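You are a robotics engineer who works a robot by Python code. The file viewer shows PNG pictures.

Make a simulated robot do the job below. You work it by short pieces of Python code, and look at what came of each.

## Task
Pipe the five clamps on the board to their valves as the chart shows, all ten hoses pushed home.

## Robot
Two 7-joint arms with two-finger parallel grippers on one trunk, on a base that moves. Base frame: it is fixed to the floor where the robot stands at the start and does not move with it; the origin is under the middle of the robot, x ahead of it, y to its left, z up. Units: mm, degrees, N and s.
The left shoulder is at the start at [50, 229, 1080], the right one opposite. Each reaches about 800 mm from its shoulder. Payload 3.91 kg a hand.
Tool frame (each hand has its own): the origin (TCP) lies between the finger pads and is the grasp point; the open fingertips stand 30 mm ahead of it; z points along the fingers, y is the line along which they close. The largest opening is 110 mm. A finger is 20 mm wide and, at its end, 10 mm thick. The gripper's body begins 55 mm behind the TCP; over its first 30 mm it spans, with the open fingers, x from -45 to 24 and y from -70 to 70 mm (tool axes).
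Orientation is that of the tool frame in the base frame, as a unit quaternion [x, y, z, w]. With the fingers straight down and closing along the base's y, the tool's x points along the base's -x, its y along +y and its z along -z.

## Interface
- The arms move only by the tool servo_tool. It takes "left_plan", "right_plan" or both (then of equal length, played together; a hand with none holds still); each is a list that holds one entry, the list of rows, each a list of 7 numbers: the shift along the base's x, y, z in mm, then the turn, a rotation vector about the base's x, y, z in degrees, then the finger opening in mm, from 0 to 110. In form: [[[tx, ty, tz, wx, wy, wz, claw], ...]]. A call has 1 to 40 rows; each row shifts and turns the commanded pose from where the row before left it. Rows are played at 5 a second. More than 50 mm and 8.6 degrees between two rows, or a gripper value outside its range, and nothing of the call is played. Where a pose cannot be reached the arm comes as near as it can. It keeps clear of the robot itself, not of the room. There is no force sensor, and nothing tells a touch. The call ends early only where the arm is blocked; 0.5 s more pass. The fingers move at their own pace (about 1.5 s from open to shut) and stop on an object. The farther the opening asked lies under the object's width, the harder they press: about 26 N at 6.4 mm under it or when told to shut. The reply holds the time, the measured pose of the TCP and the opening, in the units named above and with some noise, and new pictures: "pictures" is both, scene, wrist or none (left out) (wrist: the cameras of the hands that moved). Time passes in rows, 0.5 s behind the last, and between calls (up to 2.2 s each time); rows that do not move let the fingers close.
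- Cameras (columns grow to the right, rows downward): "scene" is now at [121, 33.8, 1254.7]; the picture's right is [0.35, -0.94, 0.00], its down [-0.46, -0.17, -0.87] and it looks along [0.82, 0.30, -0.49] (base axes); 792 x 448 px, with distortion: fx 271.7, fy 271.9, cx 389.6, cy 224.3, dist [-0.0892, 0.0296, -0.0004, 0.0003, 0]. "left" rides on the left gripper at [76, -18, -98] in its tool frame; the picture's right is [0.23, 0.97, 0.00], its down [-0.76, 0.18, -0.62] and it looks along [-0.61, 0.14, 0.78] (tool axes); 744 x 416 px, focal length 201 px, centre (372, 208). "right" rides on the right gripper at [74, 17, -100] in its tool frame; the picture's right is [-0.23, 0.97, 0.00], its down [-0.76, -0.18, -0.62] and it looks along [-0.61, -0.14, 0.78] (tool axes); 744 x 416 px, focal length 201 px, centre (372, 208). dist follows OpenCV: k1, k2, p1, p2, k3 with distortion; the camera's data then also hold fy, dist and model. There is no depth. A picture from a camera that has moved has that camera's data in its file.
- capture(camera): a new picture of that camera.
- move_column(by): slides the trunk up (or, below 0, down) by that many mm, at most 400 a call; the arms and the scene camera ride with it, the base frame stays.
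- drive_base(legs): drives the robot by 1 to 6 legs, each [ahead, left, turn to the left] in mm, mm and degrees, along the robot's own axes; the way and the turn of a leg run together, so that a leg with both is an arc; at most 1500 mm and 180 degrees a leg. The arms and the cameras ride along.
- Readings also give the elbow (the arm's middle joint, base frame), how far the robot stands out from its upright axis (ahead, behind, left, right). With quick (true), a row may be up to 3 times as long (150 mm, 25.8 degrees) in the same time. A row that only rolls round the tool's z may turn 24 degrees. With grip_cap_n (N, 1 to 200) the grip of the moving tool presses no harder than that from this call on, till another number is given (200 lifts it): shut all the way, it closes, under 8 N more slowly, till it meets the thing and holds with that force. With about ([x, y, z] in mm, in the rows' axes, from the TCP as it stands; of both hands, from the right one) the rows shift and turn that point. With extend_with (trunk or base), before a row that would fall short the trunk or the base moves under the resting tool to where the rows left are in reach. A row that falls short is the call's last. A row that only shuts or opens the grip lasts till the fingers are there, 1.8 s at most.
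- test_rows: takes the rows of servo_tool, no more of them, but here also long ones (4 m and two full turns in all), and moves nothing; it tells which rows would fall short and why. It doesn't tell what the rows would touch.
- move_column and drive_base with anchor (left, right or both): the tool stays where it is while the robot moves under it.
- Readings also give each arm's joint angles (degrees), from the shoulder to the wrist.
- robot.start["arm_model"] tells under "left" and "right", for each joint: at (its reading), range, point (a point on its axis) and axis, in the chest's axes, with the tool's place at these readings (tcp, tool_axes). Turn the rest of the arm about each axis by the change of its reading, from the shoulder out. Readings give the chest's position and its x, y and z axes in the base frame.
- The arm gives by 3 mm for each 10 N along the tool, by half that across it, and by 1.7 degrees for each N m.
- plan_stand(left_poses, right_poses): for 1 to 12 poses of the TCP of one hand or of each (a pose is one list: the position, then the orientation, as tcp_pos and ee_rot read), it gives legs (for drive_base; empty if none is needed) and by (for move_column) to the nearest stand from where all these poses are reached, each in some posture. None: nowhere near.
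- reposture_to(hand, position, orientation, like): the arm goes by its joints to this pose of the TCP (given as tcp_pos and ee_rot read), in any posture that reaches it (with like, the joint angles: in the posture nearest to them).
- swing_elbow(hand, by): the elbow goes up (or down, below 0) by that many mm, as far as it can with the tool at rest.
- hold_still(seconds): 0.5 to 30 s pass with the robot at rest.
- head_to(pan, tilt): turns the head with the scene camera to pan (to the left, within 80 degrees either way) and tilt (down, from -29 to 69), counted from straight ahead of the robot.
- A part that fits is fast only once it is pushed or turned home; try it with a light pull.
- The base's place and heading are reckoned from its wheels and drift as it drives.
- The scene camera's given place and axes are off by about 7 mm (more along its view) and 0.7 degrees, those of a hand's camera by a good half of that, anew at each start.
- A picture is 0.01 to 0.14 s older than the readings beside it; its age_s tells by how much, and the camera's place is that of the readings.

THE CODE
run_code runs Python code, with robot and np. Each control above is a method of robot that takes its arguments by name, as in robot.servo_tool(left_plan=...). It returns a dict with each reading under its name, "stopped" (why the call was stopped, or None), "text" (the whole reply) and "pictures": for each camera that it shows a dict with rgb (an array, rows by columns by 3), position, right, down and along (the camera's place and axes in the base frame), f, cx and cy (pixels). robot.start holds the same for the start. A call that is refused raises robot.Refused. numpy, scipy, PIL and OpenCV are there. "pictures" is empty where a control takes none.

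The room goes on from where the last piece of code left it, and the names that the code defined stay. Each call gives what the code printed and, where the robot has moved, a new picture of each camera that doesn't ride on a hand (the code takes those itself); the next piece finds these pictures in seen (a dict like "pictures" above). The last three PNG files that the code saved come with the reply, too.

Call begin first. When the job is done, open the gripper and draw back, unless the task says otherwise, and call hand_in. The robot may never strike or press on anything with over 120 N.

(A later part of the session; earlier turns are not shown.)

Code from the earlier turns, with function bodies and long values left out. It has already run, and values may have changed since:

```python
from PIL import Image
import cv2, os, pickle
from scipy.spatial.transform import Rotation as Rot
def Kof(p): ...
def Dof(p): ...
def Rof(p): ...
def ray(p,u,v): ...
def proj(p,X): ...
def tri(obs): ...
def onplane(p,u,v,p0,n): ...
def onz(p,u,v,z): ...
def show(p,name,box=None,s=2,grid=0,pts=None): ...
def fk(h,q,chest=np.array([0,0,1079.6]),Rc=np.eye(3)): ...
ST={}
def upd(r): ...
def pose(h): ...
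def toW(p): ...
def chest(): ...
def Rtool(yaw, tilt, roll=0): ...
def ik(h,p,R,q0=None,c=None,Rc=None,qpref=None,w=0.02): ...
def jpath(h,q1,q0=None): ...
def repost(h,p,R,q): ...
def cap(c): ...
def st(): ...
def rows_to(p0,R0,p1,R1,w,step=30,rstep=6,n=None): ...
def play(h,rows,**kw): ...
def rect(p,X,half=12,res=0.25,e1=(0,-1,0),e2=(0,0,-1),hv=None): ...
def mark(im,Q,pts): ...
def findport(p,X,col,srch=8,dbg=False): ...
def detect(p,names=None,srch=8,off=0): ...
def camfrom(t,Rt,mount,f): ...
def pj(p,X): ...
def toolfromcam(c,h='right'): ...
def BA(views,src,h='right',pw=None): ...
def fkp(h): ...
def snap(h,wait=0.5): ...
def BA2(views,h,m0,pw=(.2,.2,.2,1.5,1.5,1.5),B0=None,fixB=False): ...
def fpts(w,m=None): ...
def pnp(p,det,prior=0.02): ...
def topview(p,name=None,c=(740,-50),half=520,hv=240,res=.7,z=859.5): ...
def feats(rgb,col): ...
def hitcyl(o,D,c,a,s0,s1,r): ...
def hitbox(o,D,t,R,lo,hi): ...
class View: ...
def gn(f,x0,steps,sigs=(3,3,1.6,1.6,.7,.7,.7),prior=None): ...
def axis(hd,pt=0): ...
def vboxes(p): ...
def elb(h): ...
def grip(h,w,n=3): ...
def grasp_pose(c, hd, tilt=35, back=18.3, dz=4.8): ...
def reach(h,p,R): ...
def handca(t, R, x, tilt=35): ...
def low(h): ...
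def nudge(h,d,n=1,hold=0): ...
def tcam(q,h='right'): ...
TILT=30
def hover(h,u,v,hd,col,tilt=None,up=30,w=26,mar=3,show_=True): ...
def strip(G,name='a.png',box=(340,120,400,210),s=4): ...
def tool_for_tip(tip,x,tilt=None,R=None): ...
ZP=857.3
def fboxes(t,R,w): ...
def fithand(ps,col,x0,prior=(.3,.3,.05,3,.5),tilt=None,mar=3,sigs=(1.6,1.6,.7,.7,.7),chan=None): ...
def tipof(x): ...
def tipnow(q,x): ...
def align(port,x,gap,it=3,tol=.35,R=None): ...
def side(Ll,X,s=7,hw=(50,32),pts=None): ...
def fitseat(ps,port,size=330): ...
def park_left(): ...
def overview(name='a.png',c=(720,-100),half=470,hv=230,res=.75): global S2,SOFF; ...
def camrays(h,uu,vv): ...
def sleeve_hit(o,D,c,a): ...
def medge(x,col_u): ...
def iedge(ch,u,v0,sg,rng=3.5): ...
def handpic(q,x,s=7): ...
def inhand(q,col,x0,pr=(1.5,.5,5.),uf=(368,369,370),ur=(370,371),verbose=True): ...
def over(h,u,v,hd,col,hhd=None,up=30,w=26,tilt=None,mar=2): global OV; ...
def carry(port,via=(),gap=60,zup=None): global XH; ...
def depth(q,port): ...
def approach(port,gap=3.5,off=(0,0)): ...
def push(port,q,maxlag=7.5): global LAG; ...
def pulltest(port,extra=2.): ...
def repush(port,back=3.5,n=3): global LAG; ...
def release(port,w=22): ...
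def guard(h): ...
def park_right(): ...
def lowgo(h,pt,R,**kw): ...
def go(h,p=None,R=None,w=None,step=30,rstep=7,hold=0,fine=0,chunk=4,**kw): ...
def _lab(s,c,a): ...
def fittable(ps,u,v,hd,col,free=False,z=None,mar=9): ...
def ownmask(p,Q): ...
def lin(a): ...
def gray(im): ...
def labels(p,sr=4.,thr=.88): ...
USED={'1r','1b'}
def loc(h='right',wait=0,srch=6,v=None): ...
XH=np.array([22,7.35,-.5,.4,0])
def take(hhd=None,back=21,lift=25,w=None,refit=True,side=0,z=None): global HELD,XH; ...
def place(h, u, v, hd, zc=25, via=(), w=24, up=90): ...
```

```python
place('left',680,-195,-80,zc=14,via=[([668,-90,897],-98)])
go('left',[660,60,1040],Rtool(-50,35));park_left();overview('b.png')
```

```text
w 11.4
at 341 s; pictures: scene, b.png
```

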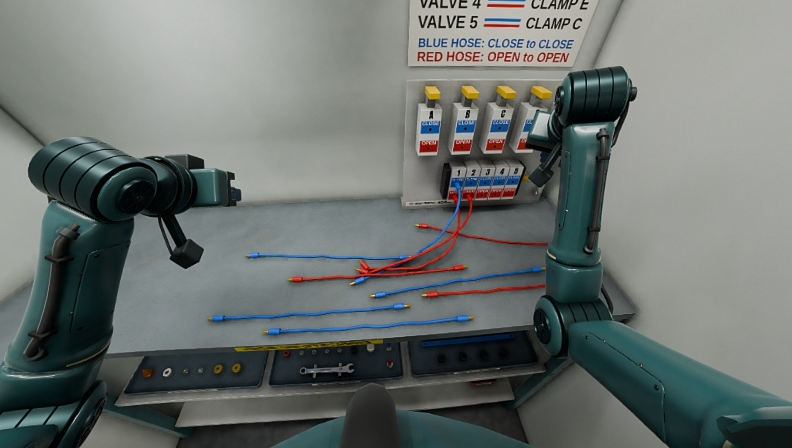

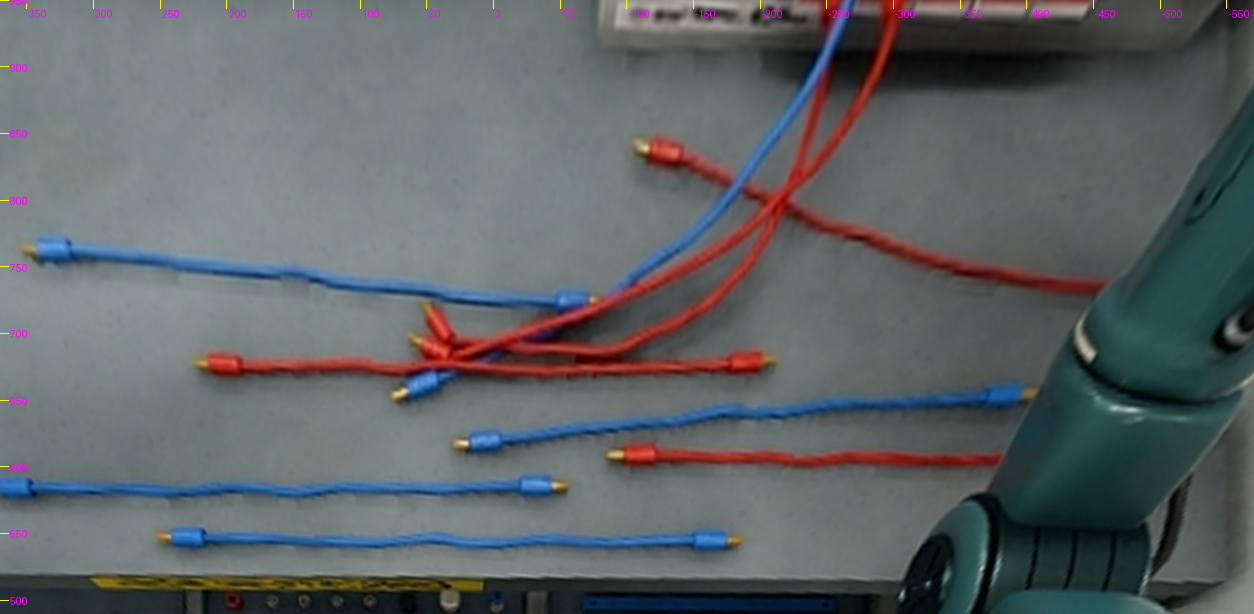

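```python
over('right',679,-198,-86,'r')
if abs(OV['hd']+86)<12 and np.linalg.norm(OV['c'][:2]-[679,-198])<8:
    os.replace('a.png','b.png');take(back=20.5)
```

```text
reach (array([  34.,   -5.,  -18.,   73.,  -24., -112.,   96.]), np.float64(0.0), array([ 394., -179.,  984.]))
short [38.5, -20.3, 0.4, 83.7, -53.8, -115.1, 68.7] 
short [38.6, -20.2, 0.5, 83.7, -53.8, -115.1, 68.6] 
short [38.6, -20.2, 0.5, 83.7, -53.8, -115.1, 68.6] 
short [38.6, -20.2, 0.5, 83.7, -53.8, -115.1, 68.6] 
short [38.6, -20.2, 0.5, 83.7, -53.8, -115.1, 68.6] 
Traceback (most recent call last):
  File "code65", line 2, in <module>
    over('right',679,-198,-86,'r')
    ~~~~^^^^^^^^^^^^^^^^^^^^^^^^^^
  File "code48", line 22, in over
    go(h,[p[0],p[1],990],R,w=w)
    ~~^^^^^^^^^^^^^^^^^^^^^^^^^
  File "code56", line 23, in go
    else: raise Exception('short')
          ^^^^^^^^^^^^^^^^^^^^^^^^
Exception: short
at 348 s; pictures: scene
```

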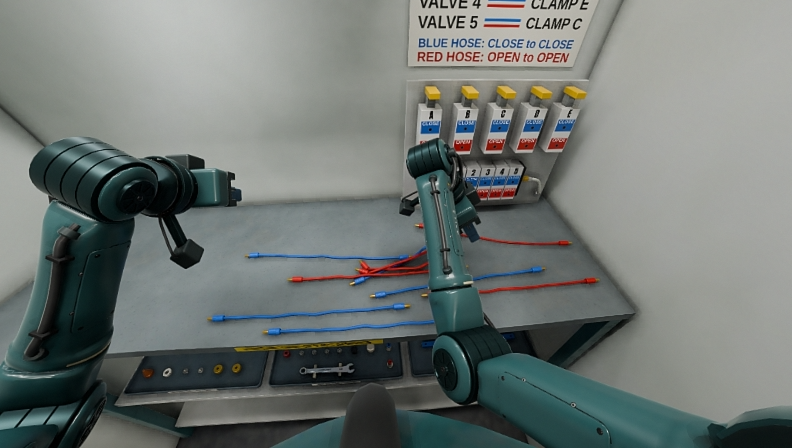

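```python
def over(h,u,v,hd,col,hhd=None,up=30,w=26,tilt=None,mar=2,zt=985,direct=False):
    tilt=tilt or TILT;hhd=hd if hhd is None else hhd
    p,R=grasp_pose([u,v,ZP],hhd,tilt);rr=reach(h,p,R)
    if rr[1]>1: print('reach',rr);raise Exception('reach')
    p0,R0=fkp(h)
    if not direct and(np.linalg.norm(p0[:2]-p[:2])>40 or Rot.from_matrix(R0@R.T).magnitude()>.3):
        if p0[2]<zt-5: go(h,[p0[0],p0[1],zt])
        go(h,[p[0],p[1],zt],Rtool(max(hhd,-62) if h=='right' else hhd,tilt),w=w)
    go(h,p+[0,0,up],R,w=w,step=20)
    V=snap(h);c,a,x,e,im=fittable([V],u,v,hd,col,mar=mar+4);c,a,x,e,im=fittable([V],c[0],c[1],x[2],col,mar=mar)
    print('fit',c.round(1),round(x[2],1),round(e))
    global OV;OV=dict(c=c,hd=x[2],col=col,h=h,tilt=tilt,V=V,e=e)
    full=np.array(show(V,None,box=(240,50,500,215),s=2))
    show(np.hstack([im,full]),'b.png',s=1)
    return abs(x[2]-hd)<12 and np.linalg.norm(c[:2]-[u,v])<9 and e<150
if over('right',679,-198,-86,'r',direct=True): take(back=20.5)
```

```text
fit [ 680.2 -197.2  857.4] -84.8 53
refit [ 680.1 -197.7  857.4] -84.6 39
low [ 678.6 -177.7  850.1] want [ 678.2 -177.3  849.7]
w 11.5 11.5
inhand [20.8  7.5  1.1] tip [33.8  8.   0.4] F 189.1/104 189.6/103 189.9/105 R 163.1/85 163.6/79 res 0.6
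at 357 s; pictures: scene, b.png, a.png
```

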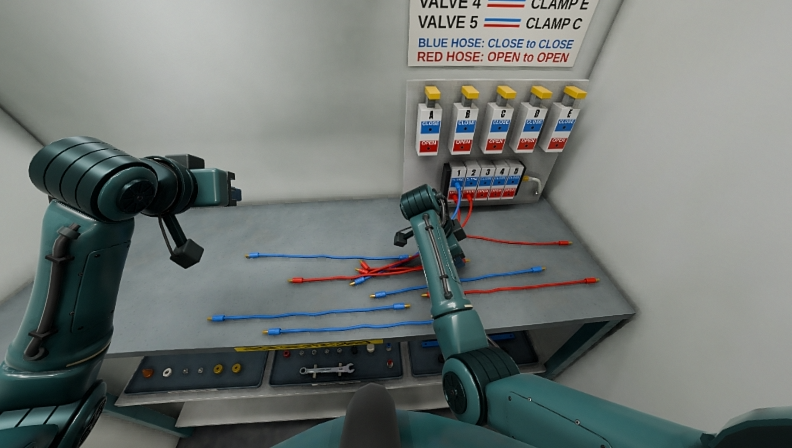

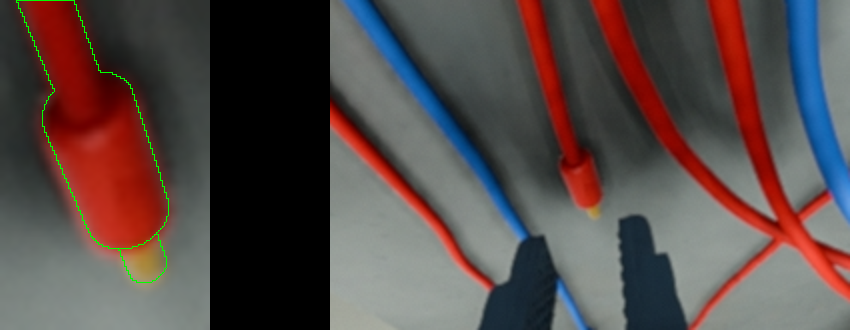

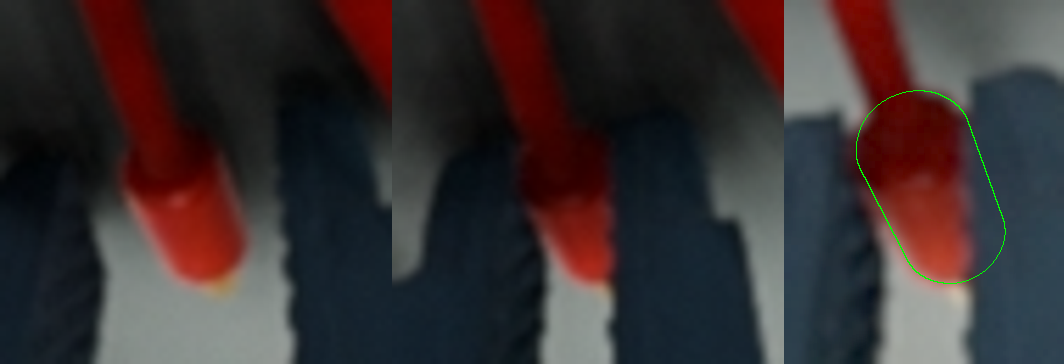

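```python
def plug(port,via=(),gap=60):
    global XH
    x0=XH.copy();carry(port,via,gap);os.replace('a.png','c.png')
    if abs(tipof(XH)[1]-tipof(x0)[1])>1.6 or abs(XH[0]-x0[0])>2: print('grip changed, look');return False
    q=approach(port);ok=push(port,q);os.replace('a.png','b.png')
    if not ok: return False
    if pulltest(port,2.5)>1: print('pulled out?');return False
    release(port);USED.add(port);return True
def sheet(*names,out='a.png'):
    ims=[Image.open(n) for n in names];W=max(i.width for i in ims);o=Image.new('RGB',(W,sum(i.height for i in ims)));y=0
    for i in ims: o.paste(i,(0,y));y+=i.height
    for n in names: os.remove(n)
    o.save(out)
ok=plug('3r',via=[([665,-300,925],-88),([650,-440,940],-75),([690,-380,970],-30)]);print(ok)
if ok: sheet('b.png','a.png');os.remove('c.png');park_right();overview('b.png')
```

```text
inhand [20.8  7.4  0.1] tip [33.8  7.4  0.4] F 188.9/51 189.3/50 189.6/46 R 163.1/128 163.6/122 res 0.3
n 3
align 3r err [ 0.52  0.25 -0.31] n 14 it 2
-1.0>-0.8(-0.4,0.3) 2.0>1.5(0.4,0.3) 5.0>4.8(0.3,0.2) 8.0>5.9(0.3,0.3) 11.0>7.1(0.3,0.3) 14.0>10.8(0.2,0.2) 16.0>11.9(0.2,0.2) 18.0>12.0(0.2,0.1)
pull: 12.0 -> 11.9
n 31
True
at 384 s; pictures: scene, a.png, b.png
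```

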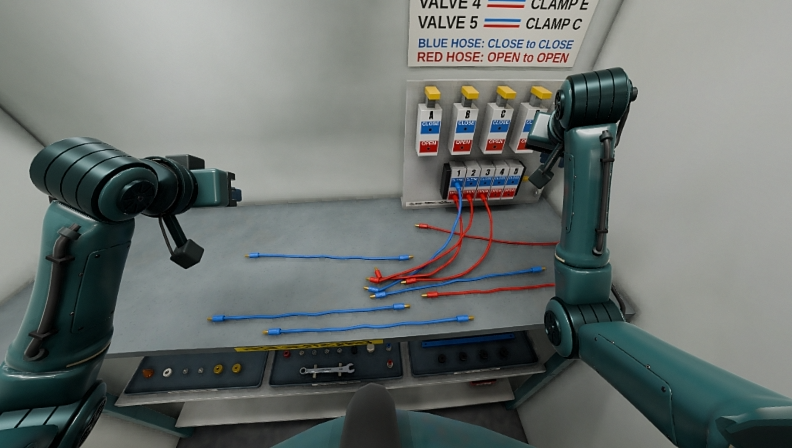

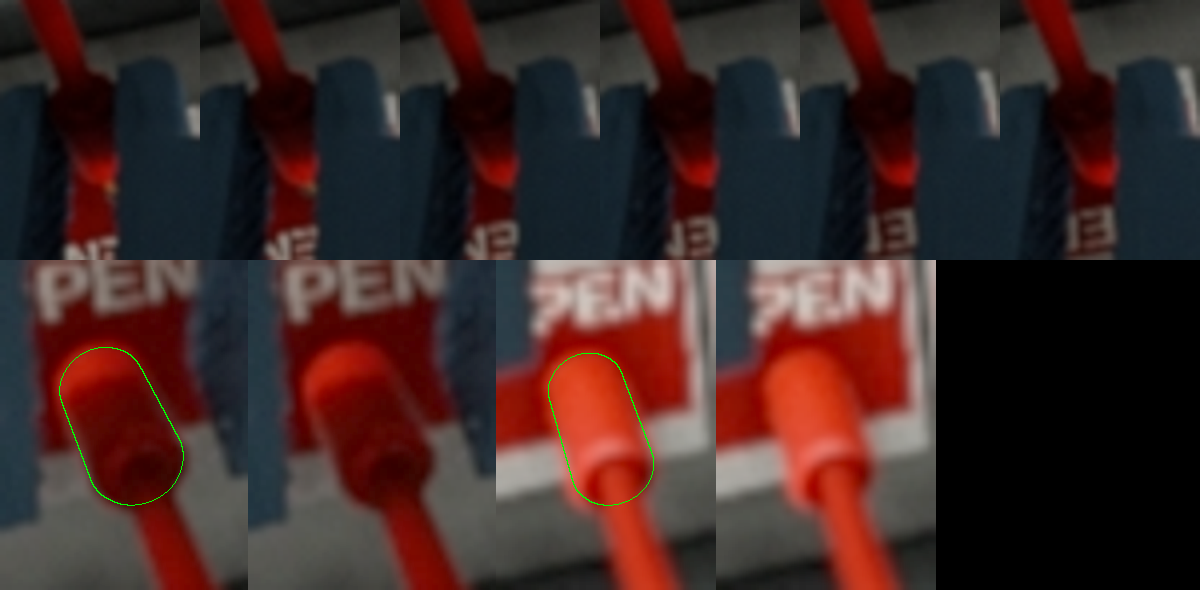

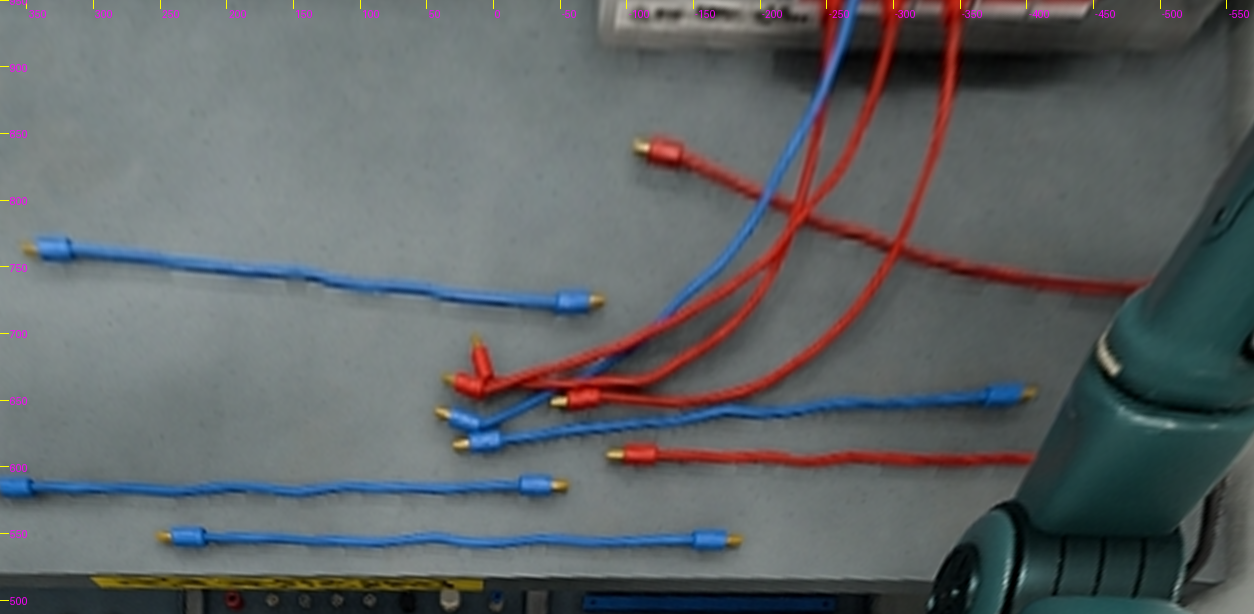

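```python
for hd in(-92,-80,-70,-60): print(hd,reach('right',*grasp_pose([724,-72,ZP],hd,30)))
print(over('right',724,-70,-92,'b',hhd=-72,w=30,zt=1030))
```

```text
-92 (array([ 64., -20., -39.,  15.,   3., -96., 123.]), np.float64(0.0), array([ 472.,  -92., 1120.]))
-80 (array([  55.,  -12.,  -46.,   39.,    3., -103.,  115.]), np.float64(0.0), array([ 461., -130., 1070.]))
-70 (array([  51.,   -8.,  -48.,   51.,    2., -104.,  107.]), np.float64(0.0), array([ 452., -152., 1048.]))
-60 (array([  47.,   -5.,  -49.,   60.,    2., -103.,   99.]), np.float64(0.0), array([ 442., -170., 1031.]))
short [44.2, -20.0, -10.8, 83.9, -43.5, -114.2, 53.0] 
short [44.2, -20.0, -10.8, 84.0, -43.5, -114.2, 53.0] 
short [44.2, -20.0, -10.8, 84.0, -43.5, -114.2, 53.0] 
short [44.2, -20.0, -10.8, 84.0, -43.5, -114.2, 53.0] 
short [44.2, -20.0, -10.8, 84.0, -43.5, -114.2, 53.0] 
Traceback (most recent call last):
  File "code68", line 3, in <module>
    print(over('right',724,-70,-92,'b',hhd=-72,w=30,zt=1030))
          ~~~~^^^^^^^^^^^^^^^^^^^^^^^^^^^^^^^^^^^^^^^^^^^^^^
  File "code66", line 9, in over
    go(h,[p[0],p[1],zt],Rtool(max(hhd,-62) if h=='right' else hhd,tilt),w=w)
    ~~^^^^^^^^^^^^^^^^^^^^^^^^^^^^^^^^^^^^^^^^^^^^^^^^^^^^^^^^^^^^^^^^^^^^^^
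  File "code56", line 23, in go
    else: raise Exception('short')
          ^^^^^^^^^^^^^^^^^^^^^^^^
Exception: short
at 390 s; pictures: scene
```

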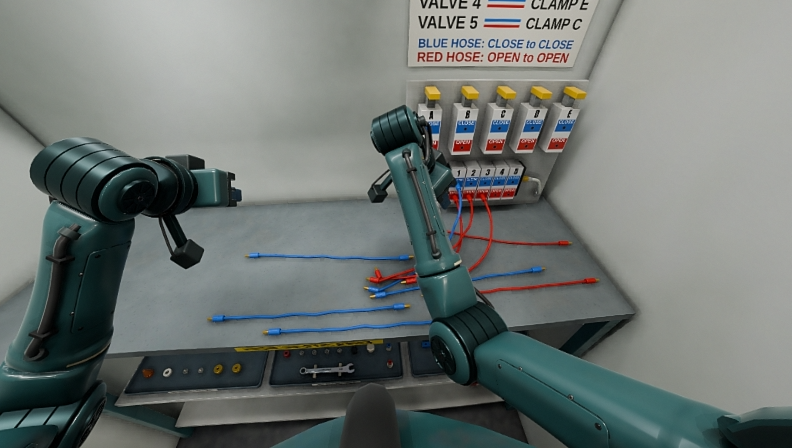

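```python
st()
pt=np.array([700,-130,1030.]);Rt=Rtool(-35,35)
q,e,el=ik('right',pt,Rt,q0=np.array([45,10,-45,85,5,-100,70.]),qpref=np.array([50,15,-50,80,20,-90,70.]));print(q,e,el)
go('right',pt,Rt);jpath('right',q)
```

```text
left [ 645.7  257.5 1131. ] z [ 0.77  0.   -0.64] w 24.5 q [35.5, 31.0, -15.5, 129.0, 25.5, -103.0, 30.4] elb [ 371.  401. 1023.]
right [ 712.7 -114.3 1059.6] z [ 0.32 -0.45 -0.83] w 30.6 q [44.2, -20.0, -10.8, 84.0, -43.5, -114.2, 53.0] elb [ 420. -101. 1037.]
t 390.2 out [596.0, 295.0, 452.0, 295.0] base [140.7, 63.9, 17.6] chest [ 154.4   17.3 1229.7]
[  57.18   21.28  -55.15   97.79   22.39 -112.     81.62] 0.0019521017621586699 [ 461.48 -305.97 1079.53]
0.00 tcp [ 699. -130. 1030.] wrist [ 611.  -67. 1186.] elbow [ 389. -129.  992.]
0.12 tcp [ 709. -117. 1047.] wrist [ 610.  -60. 1198.] elbow [ 404. -150.  998.]
0.25 tcp [ 716. -106. 1058.] wrist [ 608.  -54. 1206.] elbow [ 417. -172. 1005.]
0.38 tcp [ 719.  -98. 1064.] wrist [ 606.  -49. 1209.] elbow [ 429. -194. 1014.]
0.50 tcp [ 719.  -93. 1065.] wrist [ 605.  -47. 1210.] elbow [ 440. -217. 1025.]
0.62 tcp [ 717.  -94. 1061.] wrist [ 605.  -47. 1207.] elbow [ 448. -239. 1037.]
0.75 tcp [ 713. -100. 1053.] wrist [ 606.  -50. 1202.] elbow [ 455. -262. 1050.]
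0.88 tcp [ 708. -112. 1042.] wrist [ 608.  -57. 1194.] elbow [ 459. -284. 1064.]
1.00 tcp [ 700. -130. 1030.] wrist [ 611.  -67. 1186.] elbow [ 462. -306. 1080.]
at 391 s; pictures: scene
```

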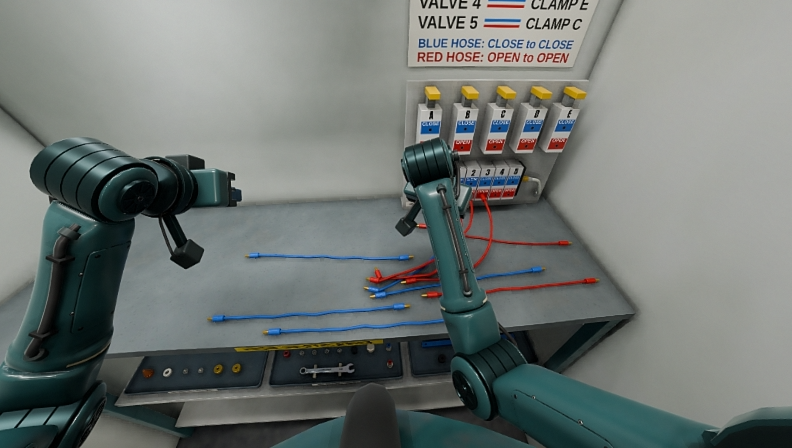

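```python
def elbow_out(pt=(700,-130,1040),Rt=None):
    Rt=Rtool(-10,45) if Rt is None else Rt;pt=np.array(pt,float);go('right',pt,Rt)
    q,e,el=ik('right',pt,Rt,q0=np.array([45,10,-40,95,10,-90,50.]),qpref=np.array([45,15,-40,90,20,-90,50.]));print(q.round(),el.round())
    repost('right',pt,Rt,q);print(ST['right_joint angles'],elb('right').round())
elbow_out()
def over(h,u,v,hd,col,hhd=None,up=30,w=26,tilt=None,mar=2,zt=985,direct=False):
    tilt=tilt or TILT;hhd=hd if hhd is None else hhd
    p,R=grasp_pose([u,v,ZP],hhd,tilt);rr=reach(h,p,R)
    if rr[1]>1: print('reach',rr);raise Exception('reach')
    p0,R0=fkp(h)
    if not direct and(np.linalg.norm(p0[:2]-p[:2])>40 or Rot.from_matrix(R0@R.T).magnitude()>.3):
        if p0[2]<zt-5: go(h,[p0[0],p0[1],zt])
        go(h,[p[0],p[1],zt],Rtool(float(np.clip(hhd,-45,110)) if h=='right' else hhd,tilt+8),w=w)
    go(h,p+[0,0,up],R,w=w,step=20)
    V=snap(h);c,a,x,e,im=fittable([V],u,v,hd,col,mar=mar+4);c,a,x,e,im=fittable([V],c[0],c[1],x[2],col,mar=mar)
    print('fit',c.round(1),round(x[2],1),round(e))
    global OV;OV=dict(c=c,hd=x[2],col=col,h=h,tilt=tilt,V=V,e=e)
    full=np.array(show(V,None,box=(240,50,500,215),s=2))
    show(np.hstack([im,full]),'b.png',s=1)
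    return abs(x[2]-hd)<12 and np.linalg.norm(c[:2]-[u,v])<9 and e<150
print(over('right',724,-70,-92,'b',hhd=-78,w=28));st()
```

```text
[ 39.  20. -37. 111.   7. -99.  48.] [ 408. -301. 1010.]
[46.4, 26.9, -47.4, 110.7, 14.5, -97.2, 58.0] [ 422. -337. 1044.]
fit [724.  -69.8 857.4] -88.4 23
True
left [ 645.7  257.5 1131. ] z [ 0.77  0.   -0.64] w 24.5 q [35.5, 31.0, -15.5, 129.0, 25.5, -103.1, 30.4] elb [ 371.  402. 1024.]
right [718.  -46.7 914.5] z [ 0.1  -0.48 -0.87] w 28.4 q [53.4, -12.2, -39.5, 46.8, -3.6, -108.1, 109.3] elb [ 458. -133. 1063.]
t 398.7 out [617.0, 295.0, 452.0, 295.0] base [140.7, 63.9, 17.6] chest [ 154.4   17.3 1229.2]
at 399 s; pictures: scene, b.png
```

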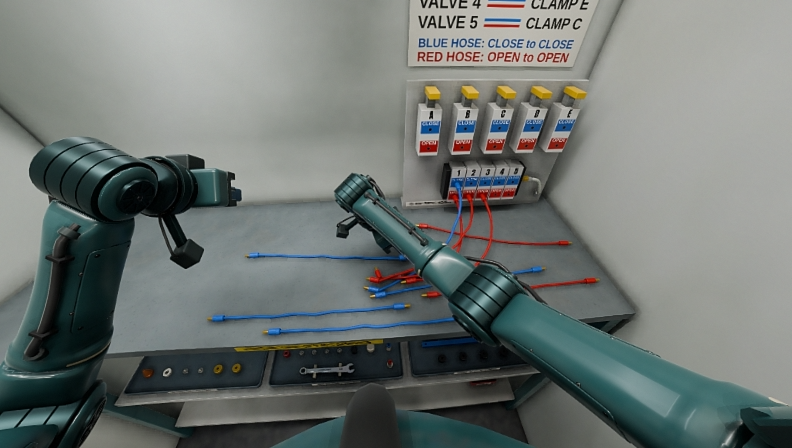

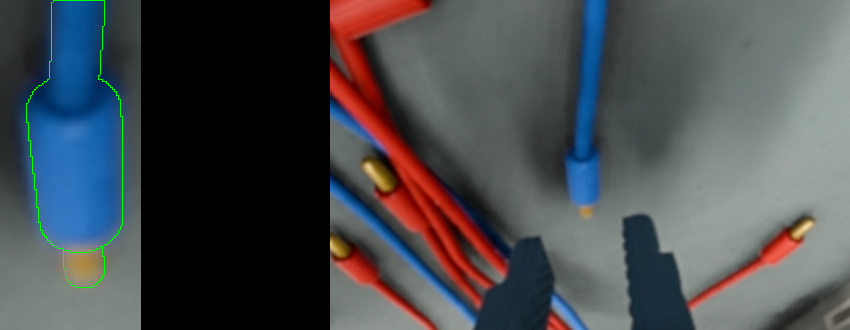

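```python
take(hhd=-79,back=22);os.replace('a.png','d.png')
if ST['right_width']>10 and 18<XH[0]<24:
    ok=plug('2b',via=[([722,-60,960],-55),([730,-110,1020],-20),([750,-240,1025],0)]);print(ok)
    if ok: sheet('b.png','a.png');os.remove('c.png');os.remove('d.png');park_right();overview('b.png')
```

```text
refit [724.8 -69.6 857.4] -88.0 38
low [722.5 -47.5 849.1] want [723.4 -47.7 849.7]
w 11.6 11.6
inhand [21.1  7.2  0.8] tip [34.1  7.6  0.4] F 188.9/64 189.4/63 189.8/69 R 163.0/43 163.4/78 res 0.7
inhand [21.4  7.2  2. ] tip [34.4  8.2  0.4] F 189.0/105 190.1/153 190.2/150 R 165.3/5 165.5/22 res 1.5
n 14
align 2b err [ 0.64  0.02 -0.36] n 31 it 1
-1.1>0.1(0.2,-0.2) 1.9>1.7(0.2,0.6) 4.9>5.0(0.1,0.6) 7.9>6.4(0.1,0.7) 10.9>7.5(0.2,0.6) 12.9>8.4(0.1,0.6) 14.9>12.2(0.1,0.5) 16.9>12.3(0.1,0.4)
pull: 12.3 -> 12.3
n 39
True
at 433 s; pictures: scene, a.png, b.png
```

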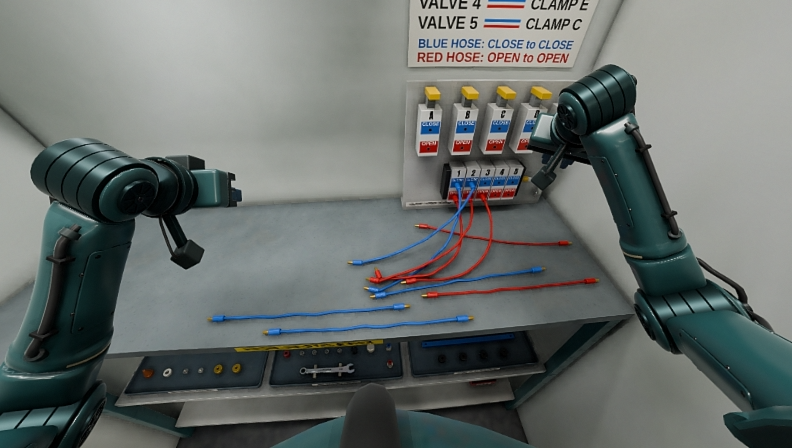

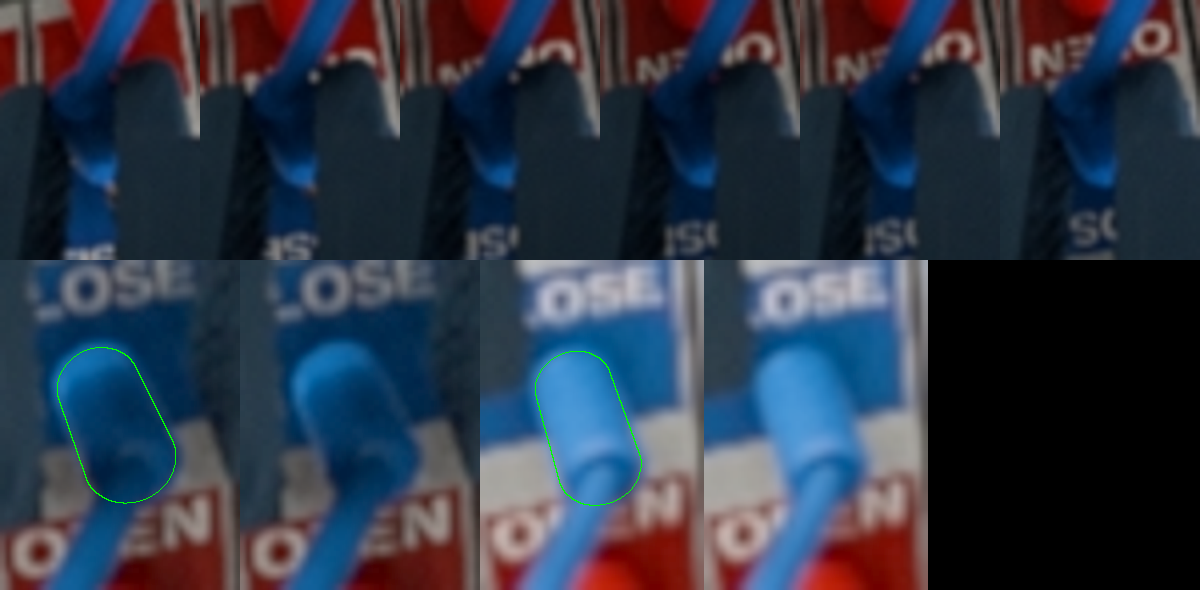

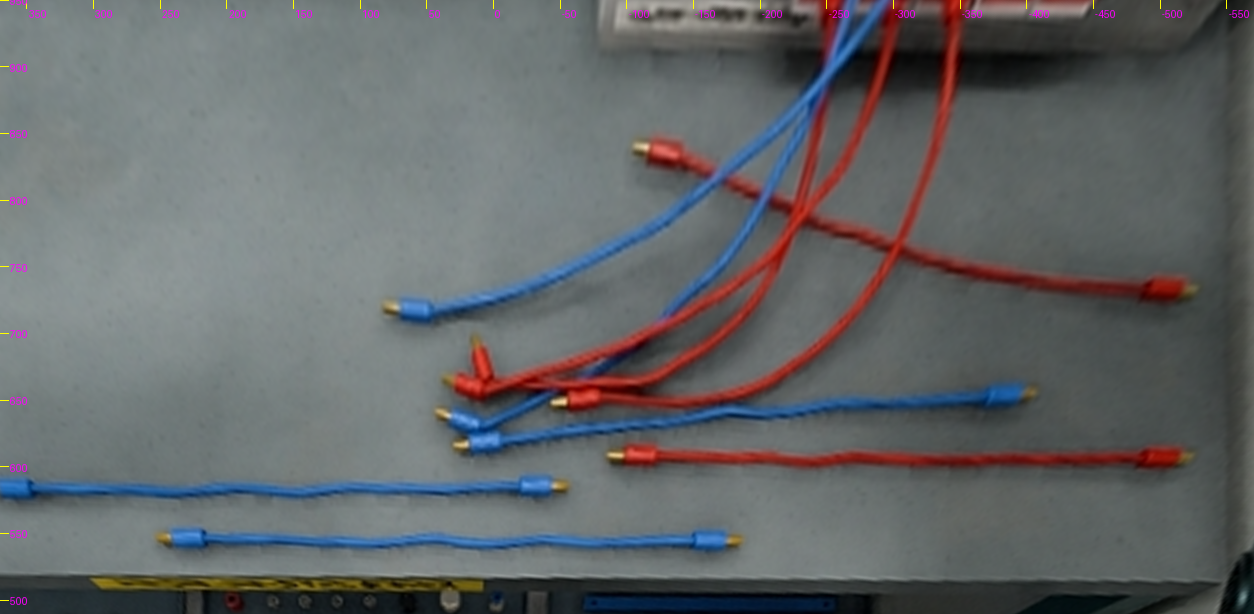

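```python
def job(port,u,v,hd,via,back=None,hhd=None,**kw):
    col=port[1];back=back or (21.5 if col=='b' else 20.5)
    if not over('right',u,v,hd,col,hhd=hhd,**kw): return False
    take(back=back,hhd=hhd);os.replace('a.png','d.png')
    if not(ST['right_width']>10 and 17.8<XH[0]<24): return False
    ok=plug(port,via=via);print(ok)
    if ok: sheet('b.png','a.png');os.remove('c.png');os.remove('d.png');park_right();overview('b.png')
    return ok
job('3b',654,-395,-86,[([645,-400,950],-75),([690,-360,1010],-30)])
```

```text
fit [ 653.5 -392.   857.4] -85.3 28
refit [ 654.  -393.2  857.4] -85.0 72
low [ 652.  -370.9  849.6] want [ 652.1 -371.8  849.7]
w 11.6 11.6
inhand [19.9  7.1  1.9] tip [32.9  8.   0.4] F 188.7/98 189.0/97 189.1/103 R 161.8/48 162.7/49 res 0.5
inhand [20.   7.2 -0.2] tip [33.   7.1  0.4] F 188.6/97 188.5/78 188.8/90 R 162.3/85 163.1/111 res 0.6
n 12
align 3b err [ 0.26  0.42 -0.11] n 34 it 3
-0.8>-0.6(-1.0,-1.0) 2.2>1.4(0.6,0.2) 5.2>3.2(0.5,0.2) 8.2>5.7(0.4,0.3) 11.2>7.1(0.4,0.3) 14.2>10.2(0.3,0.3) 16.2>11.5(0.3,0.2) 18.2>12.1(0.3,0.2)
pull: 12.1 -> 12.1
n 41
True
at 474 s; pictures: scene, a.png, b.png
```

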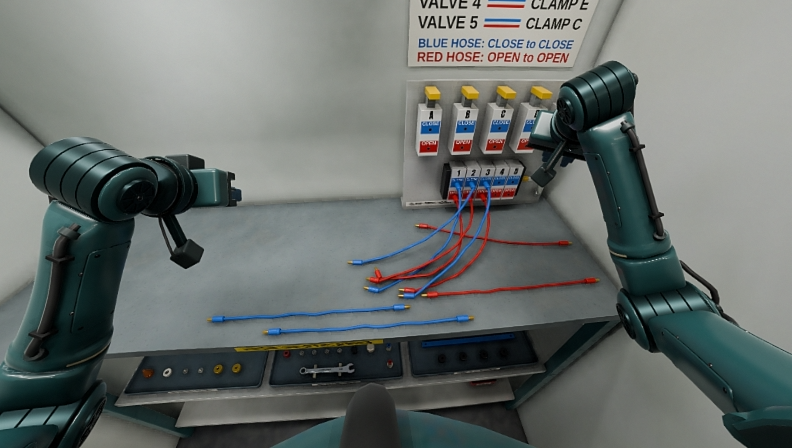

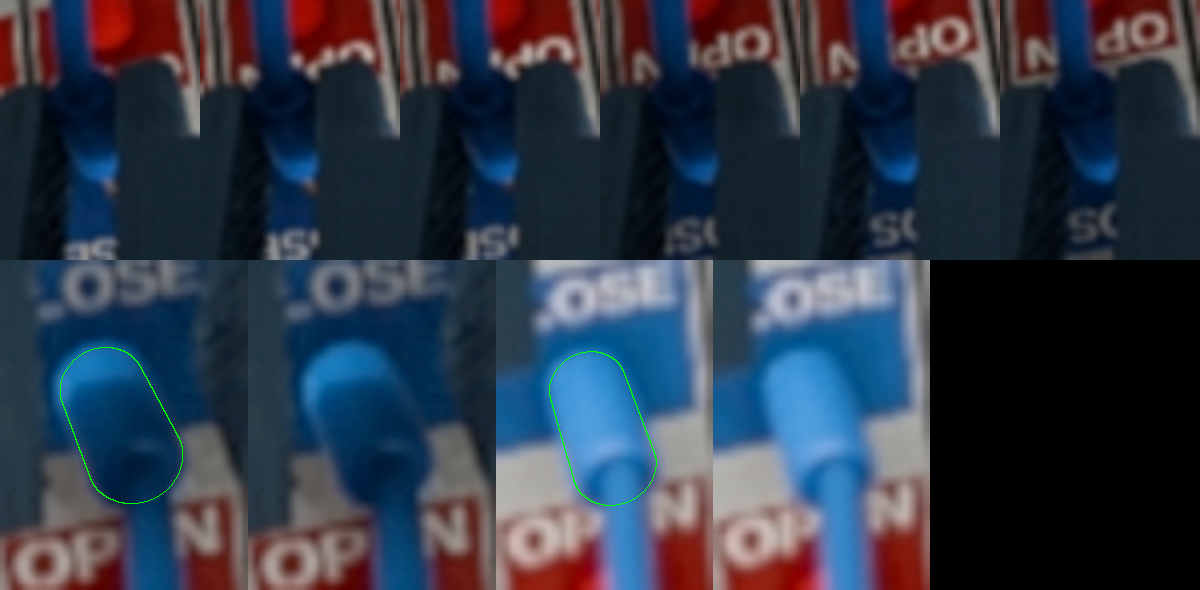

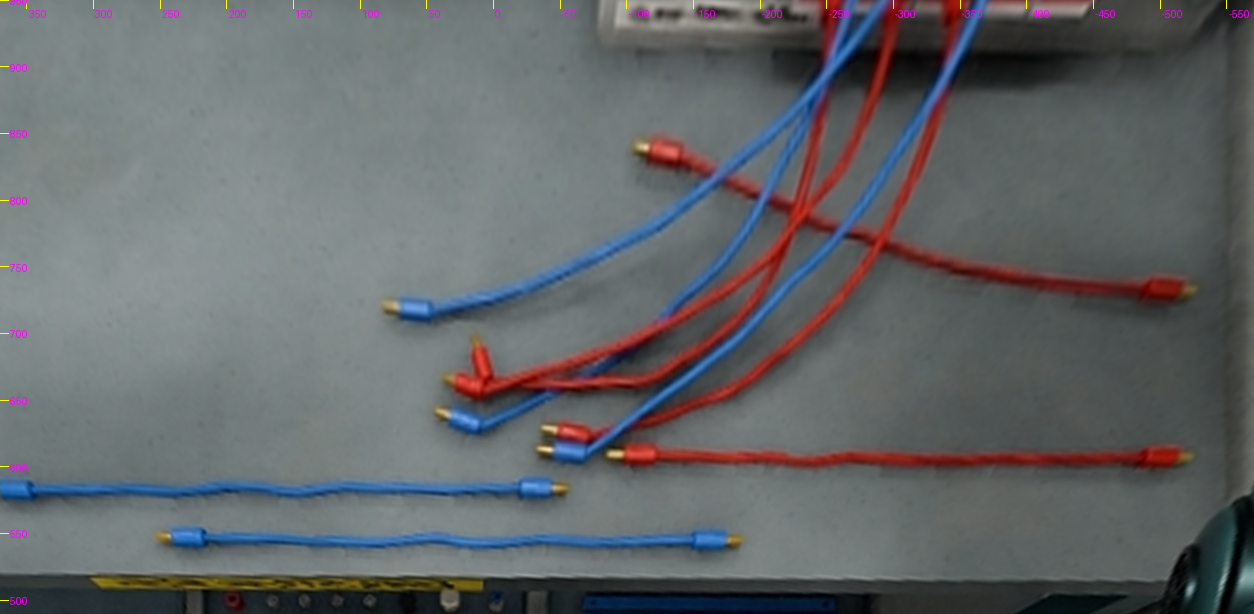

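```python
job('4r',607,-508,-90,[([625,-480,950],-75),([680,-430,1000],-35)])
```

```text
fit [ 607.4 -510.   857.4] -90.1 44
refit [ 607.7 -508.1  857.4] -90.1 24
low [ 607.2 -487.7  850.3] want [ 607.7 -487.6  849.7]
w 11.7 11.7
inhand [21.3  7.6  1.2] tip [34.3  8.2  0.4] F 189.6/99 190.1/102 190.2/104 R 163.5/60 164.2/59 res 0.3
inhand [21.3  7.5 -0.1] tip [34.3  7.5  0.4] F 189.2/51 189.7/48 189.8/45 R 163.5/116 164.1/115 res 0.3
n 4
align 4r err [0.49 0.58 0.34] n 8 it 4
-1.0>0.6(0.1,0.8) 2.0>1.9(0.4,0.0) 5.0>4.6(0.2,0.3) 8.0>6.1(0.3,0.2) 11.0>7.4(0.4,0.1) 14.0>11.2(0.3,0.1) 16.0>12.1(0.2,0.3) 18.0>12.1(0.2,0.2)
pull: 12.1 -> 12.0
n 24
True
at 514 s; pictures: scene, a.png, b.png
```

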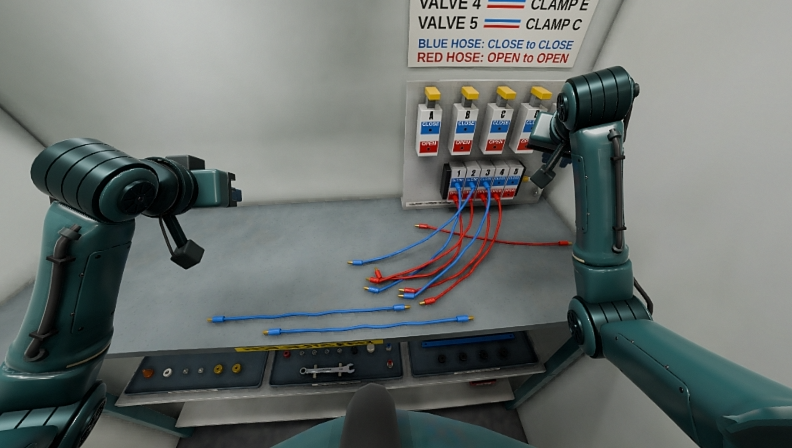

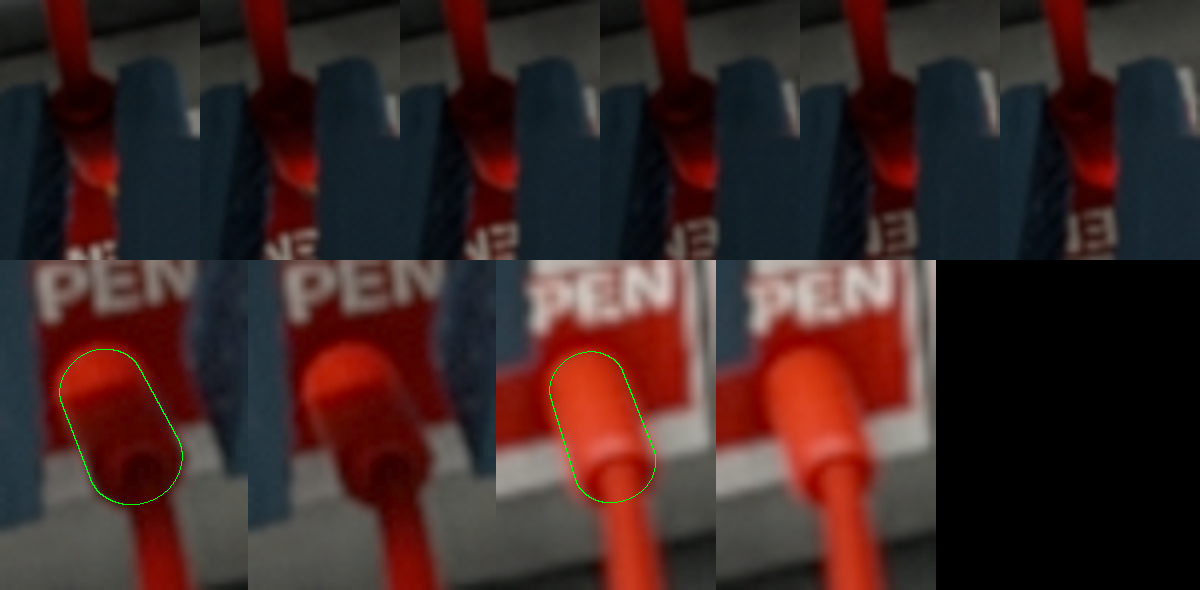

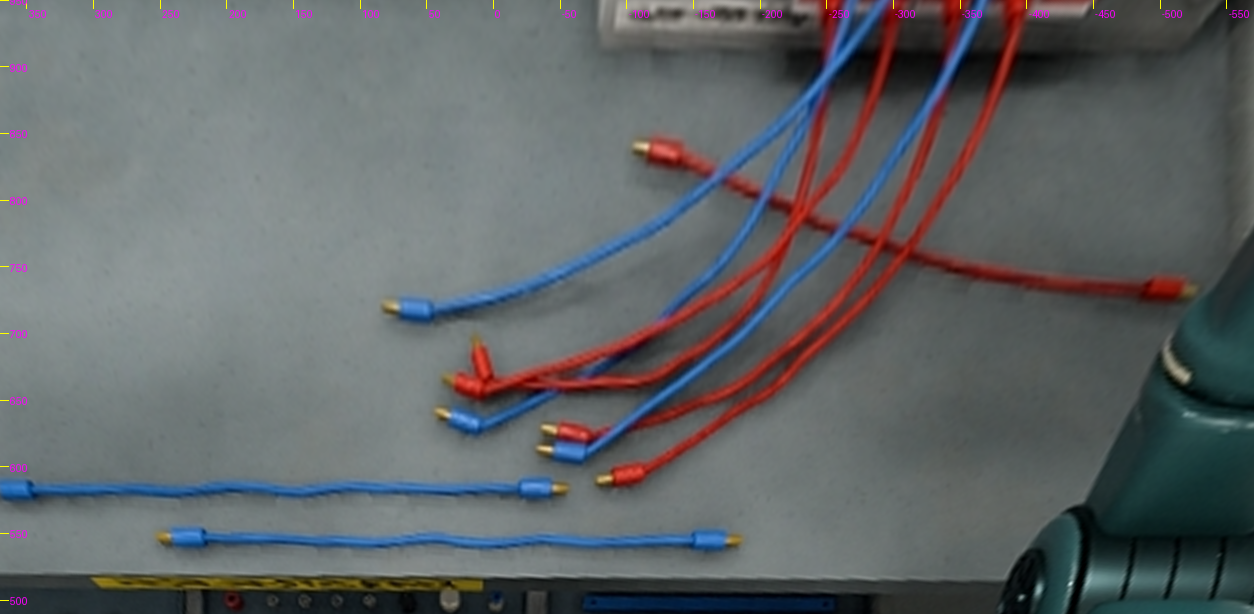

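```python
for pv,hd,t in(([720,-470,960],-70,30),([700,-460,1080],-40,45),([700,-450,1220],-20,60),([640,-360,1230],-10,62)):
    print(ik('right',np.array(pv,float),Rtool(hd,t),qpref=np.array([40,10,0,100,0,-80,0.])))
if over('right',732,-510,-92,'r',hhd=-85):
    take(hhd=-85,back=20.5)
```

```text
(array([ 41.1 ,  15.5 ,  12.05,  70.8 , -19.81, -94.46,  46.86]), np.float64(0.0006286245184431247), array([ 418.43, -296.39, 1020.31]))
(array([ 36.08,  14.99,  17.81, 100.04, -11.52, -95.11,  12.26]), np.float64(0.0005161097212961028), array([ 398.87, -295.77, 1002.2 ]))
(array([ 47.87,  16.81,  22.93, 107.47,   2.83, -97.83,  -8.57]), np.float64(0.0009854353538381057), array([ 438.89, -306.43, 1047.8 ]))
(array([  42.9 ,   13.99,   19.46,  127.48,   10.51, -110.95,   -5.45]), np.float64(0.0013455292615399059), array([ 425.48, -290.86, 1025.38]))
fit [ 732.3 -511.1  857.4] -93.9 52
refit [ 732.2 -511.9  857.4] -94.4 30
low [ 732.3 -492.5  850.5] want [ 733.2 -491.4  849.7]
w 11.5 11.5
inhand [20.   7.3  1.9] tip [33.   8.2  0.4] F 188.8/90 189.2/92 189.5/90 R 162.1/53 163.0/55 res 0.4
at 526 s; pictures: scene, b.png, a.png
```

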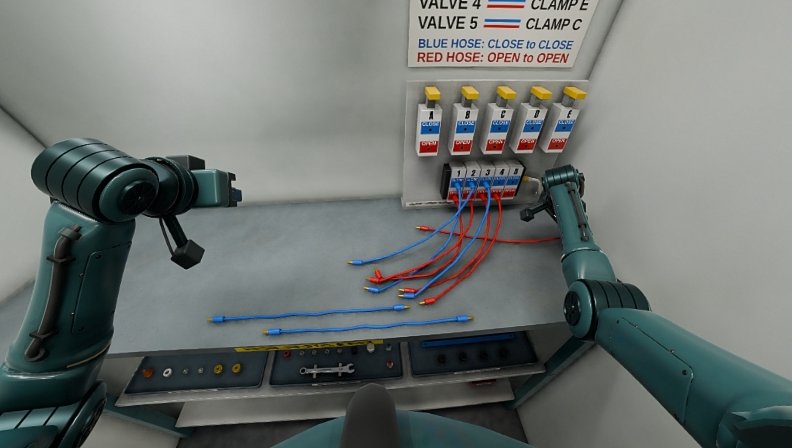

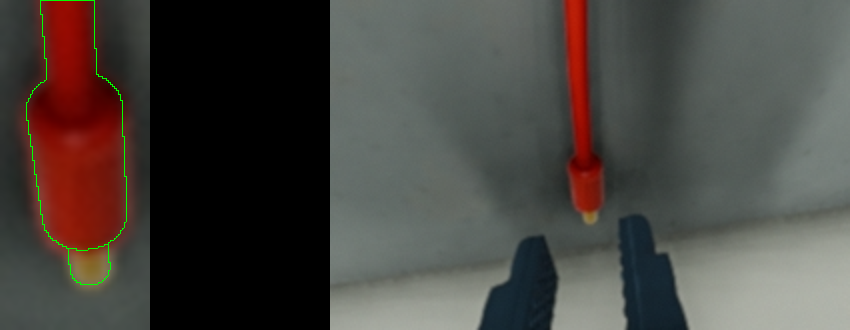

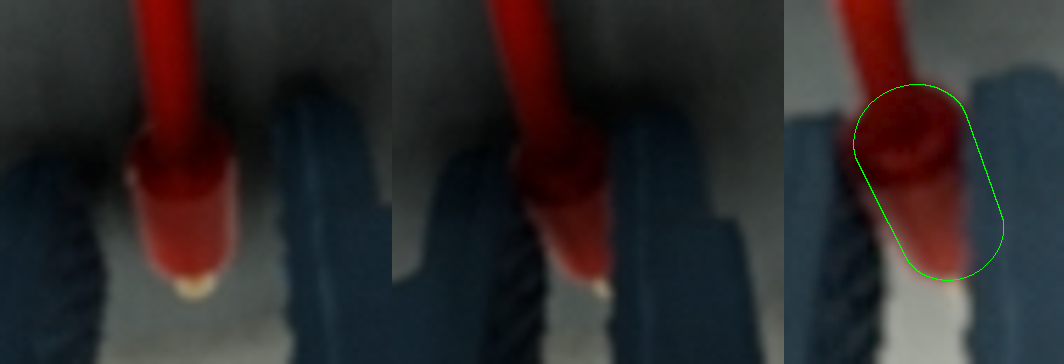

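```python
def slow(pv,hd,t=None,h='right'):
    go(h,pv,Rtool(hd,t or TILT),step=13,rstep=4)
    if ST[h+'_width']<9: raise Exception('lost plug')
slow([715,-478,960],-72,32);slow([700,-468,1080],-48,45);slow([695,-455,1220],-25,60);st()
```

```text
left [ 645.9  258.  1132. ] z [ 0.77 -0.   -0.64] w 24.5 q [35.5, 31.0, -15.5, 129.0, 25.5, -103.1, 30.4] elb [ 376.  404. 1022.]
right [ 694.3 -456.2 1221.6] z [ 0.78 -0.37 -0.5 ] w 11.5 q [43.2, 32.1, 11.4, 108.0, 11.8, -96.8, 11.4] elb [ 398. -379. 1055.]
t 533.7 out [570.0, 295.0, 452.0, 513.0] base [140.7, 63.9, 17.6] chest [ 155.    17.2 1229.1]
at 534 s; pictures: scene
```

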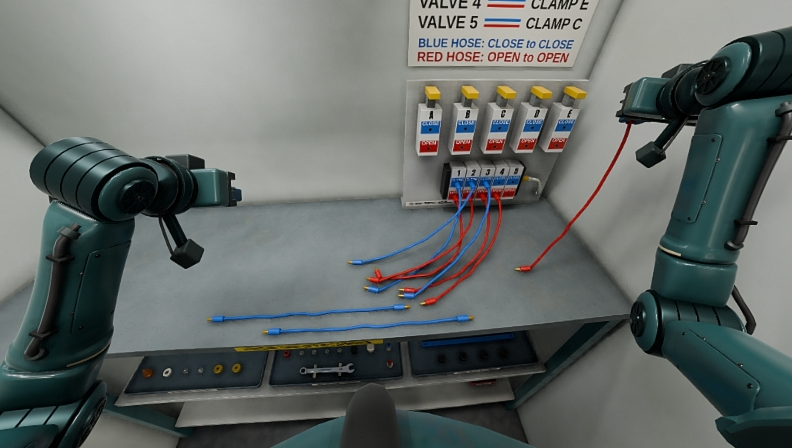

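```python
slow([660,-420,1200],-20,58);slow([690,-400,1100],-15,45);slow([740,-390,1000],-5,32)
ok=plug('5r',via=[([760,-380,960],0)]);print(ok)
if ok: sheet('b.png','a.png');os.remove('c.png');park_right();overview('b.png')
```

```text
inhand [19.8  7.2  1.1] tip [32.8  7.7  0.4] F 188.5/48 188.9/45 189.0/43 R 162.1/103 162.8/100 res 0.1
n 3
align 5r err [-0.05 -0.02 -0.25] n 10 it 2
-0.4>-1.3(-0.6,-0.3) 2.6>1.5(0.5,0.5) 5.6>3.0(0.5,0.4) 8.6>5.9(0.5,0.4) 11.6>7.3(0.5,0.4) 14.6>8.3(0.4,0.4) 16.6>12.0(0.4,0.3) 18.6>12.4(0.4,0.2)
pull: 12.5 -> 12.4
n 34
True
at 564 s; pictures: scene, a.png, b.png
```

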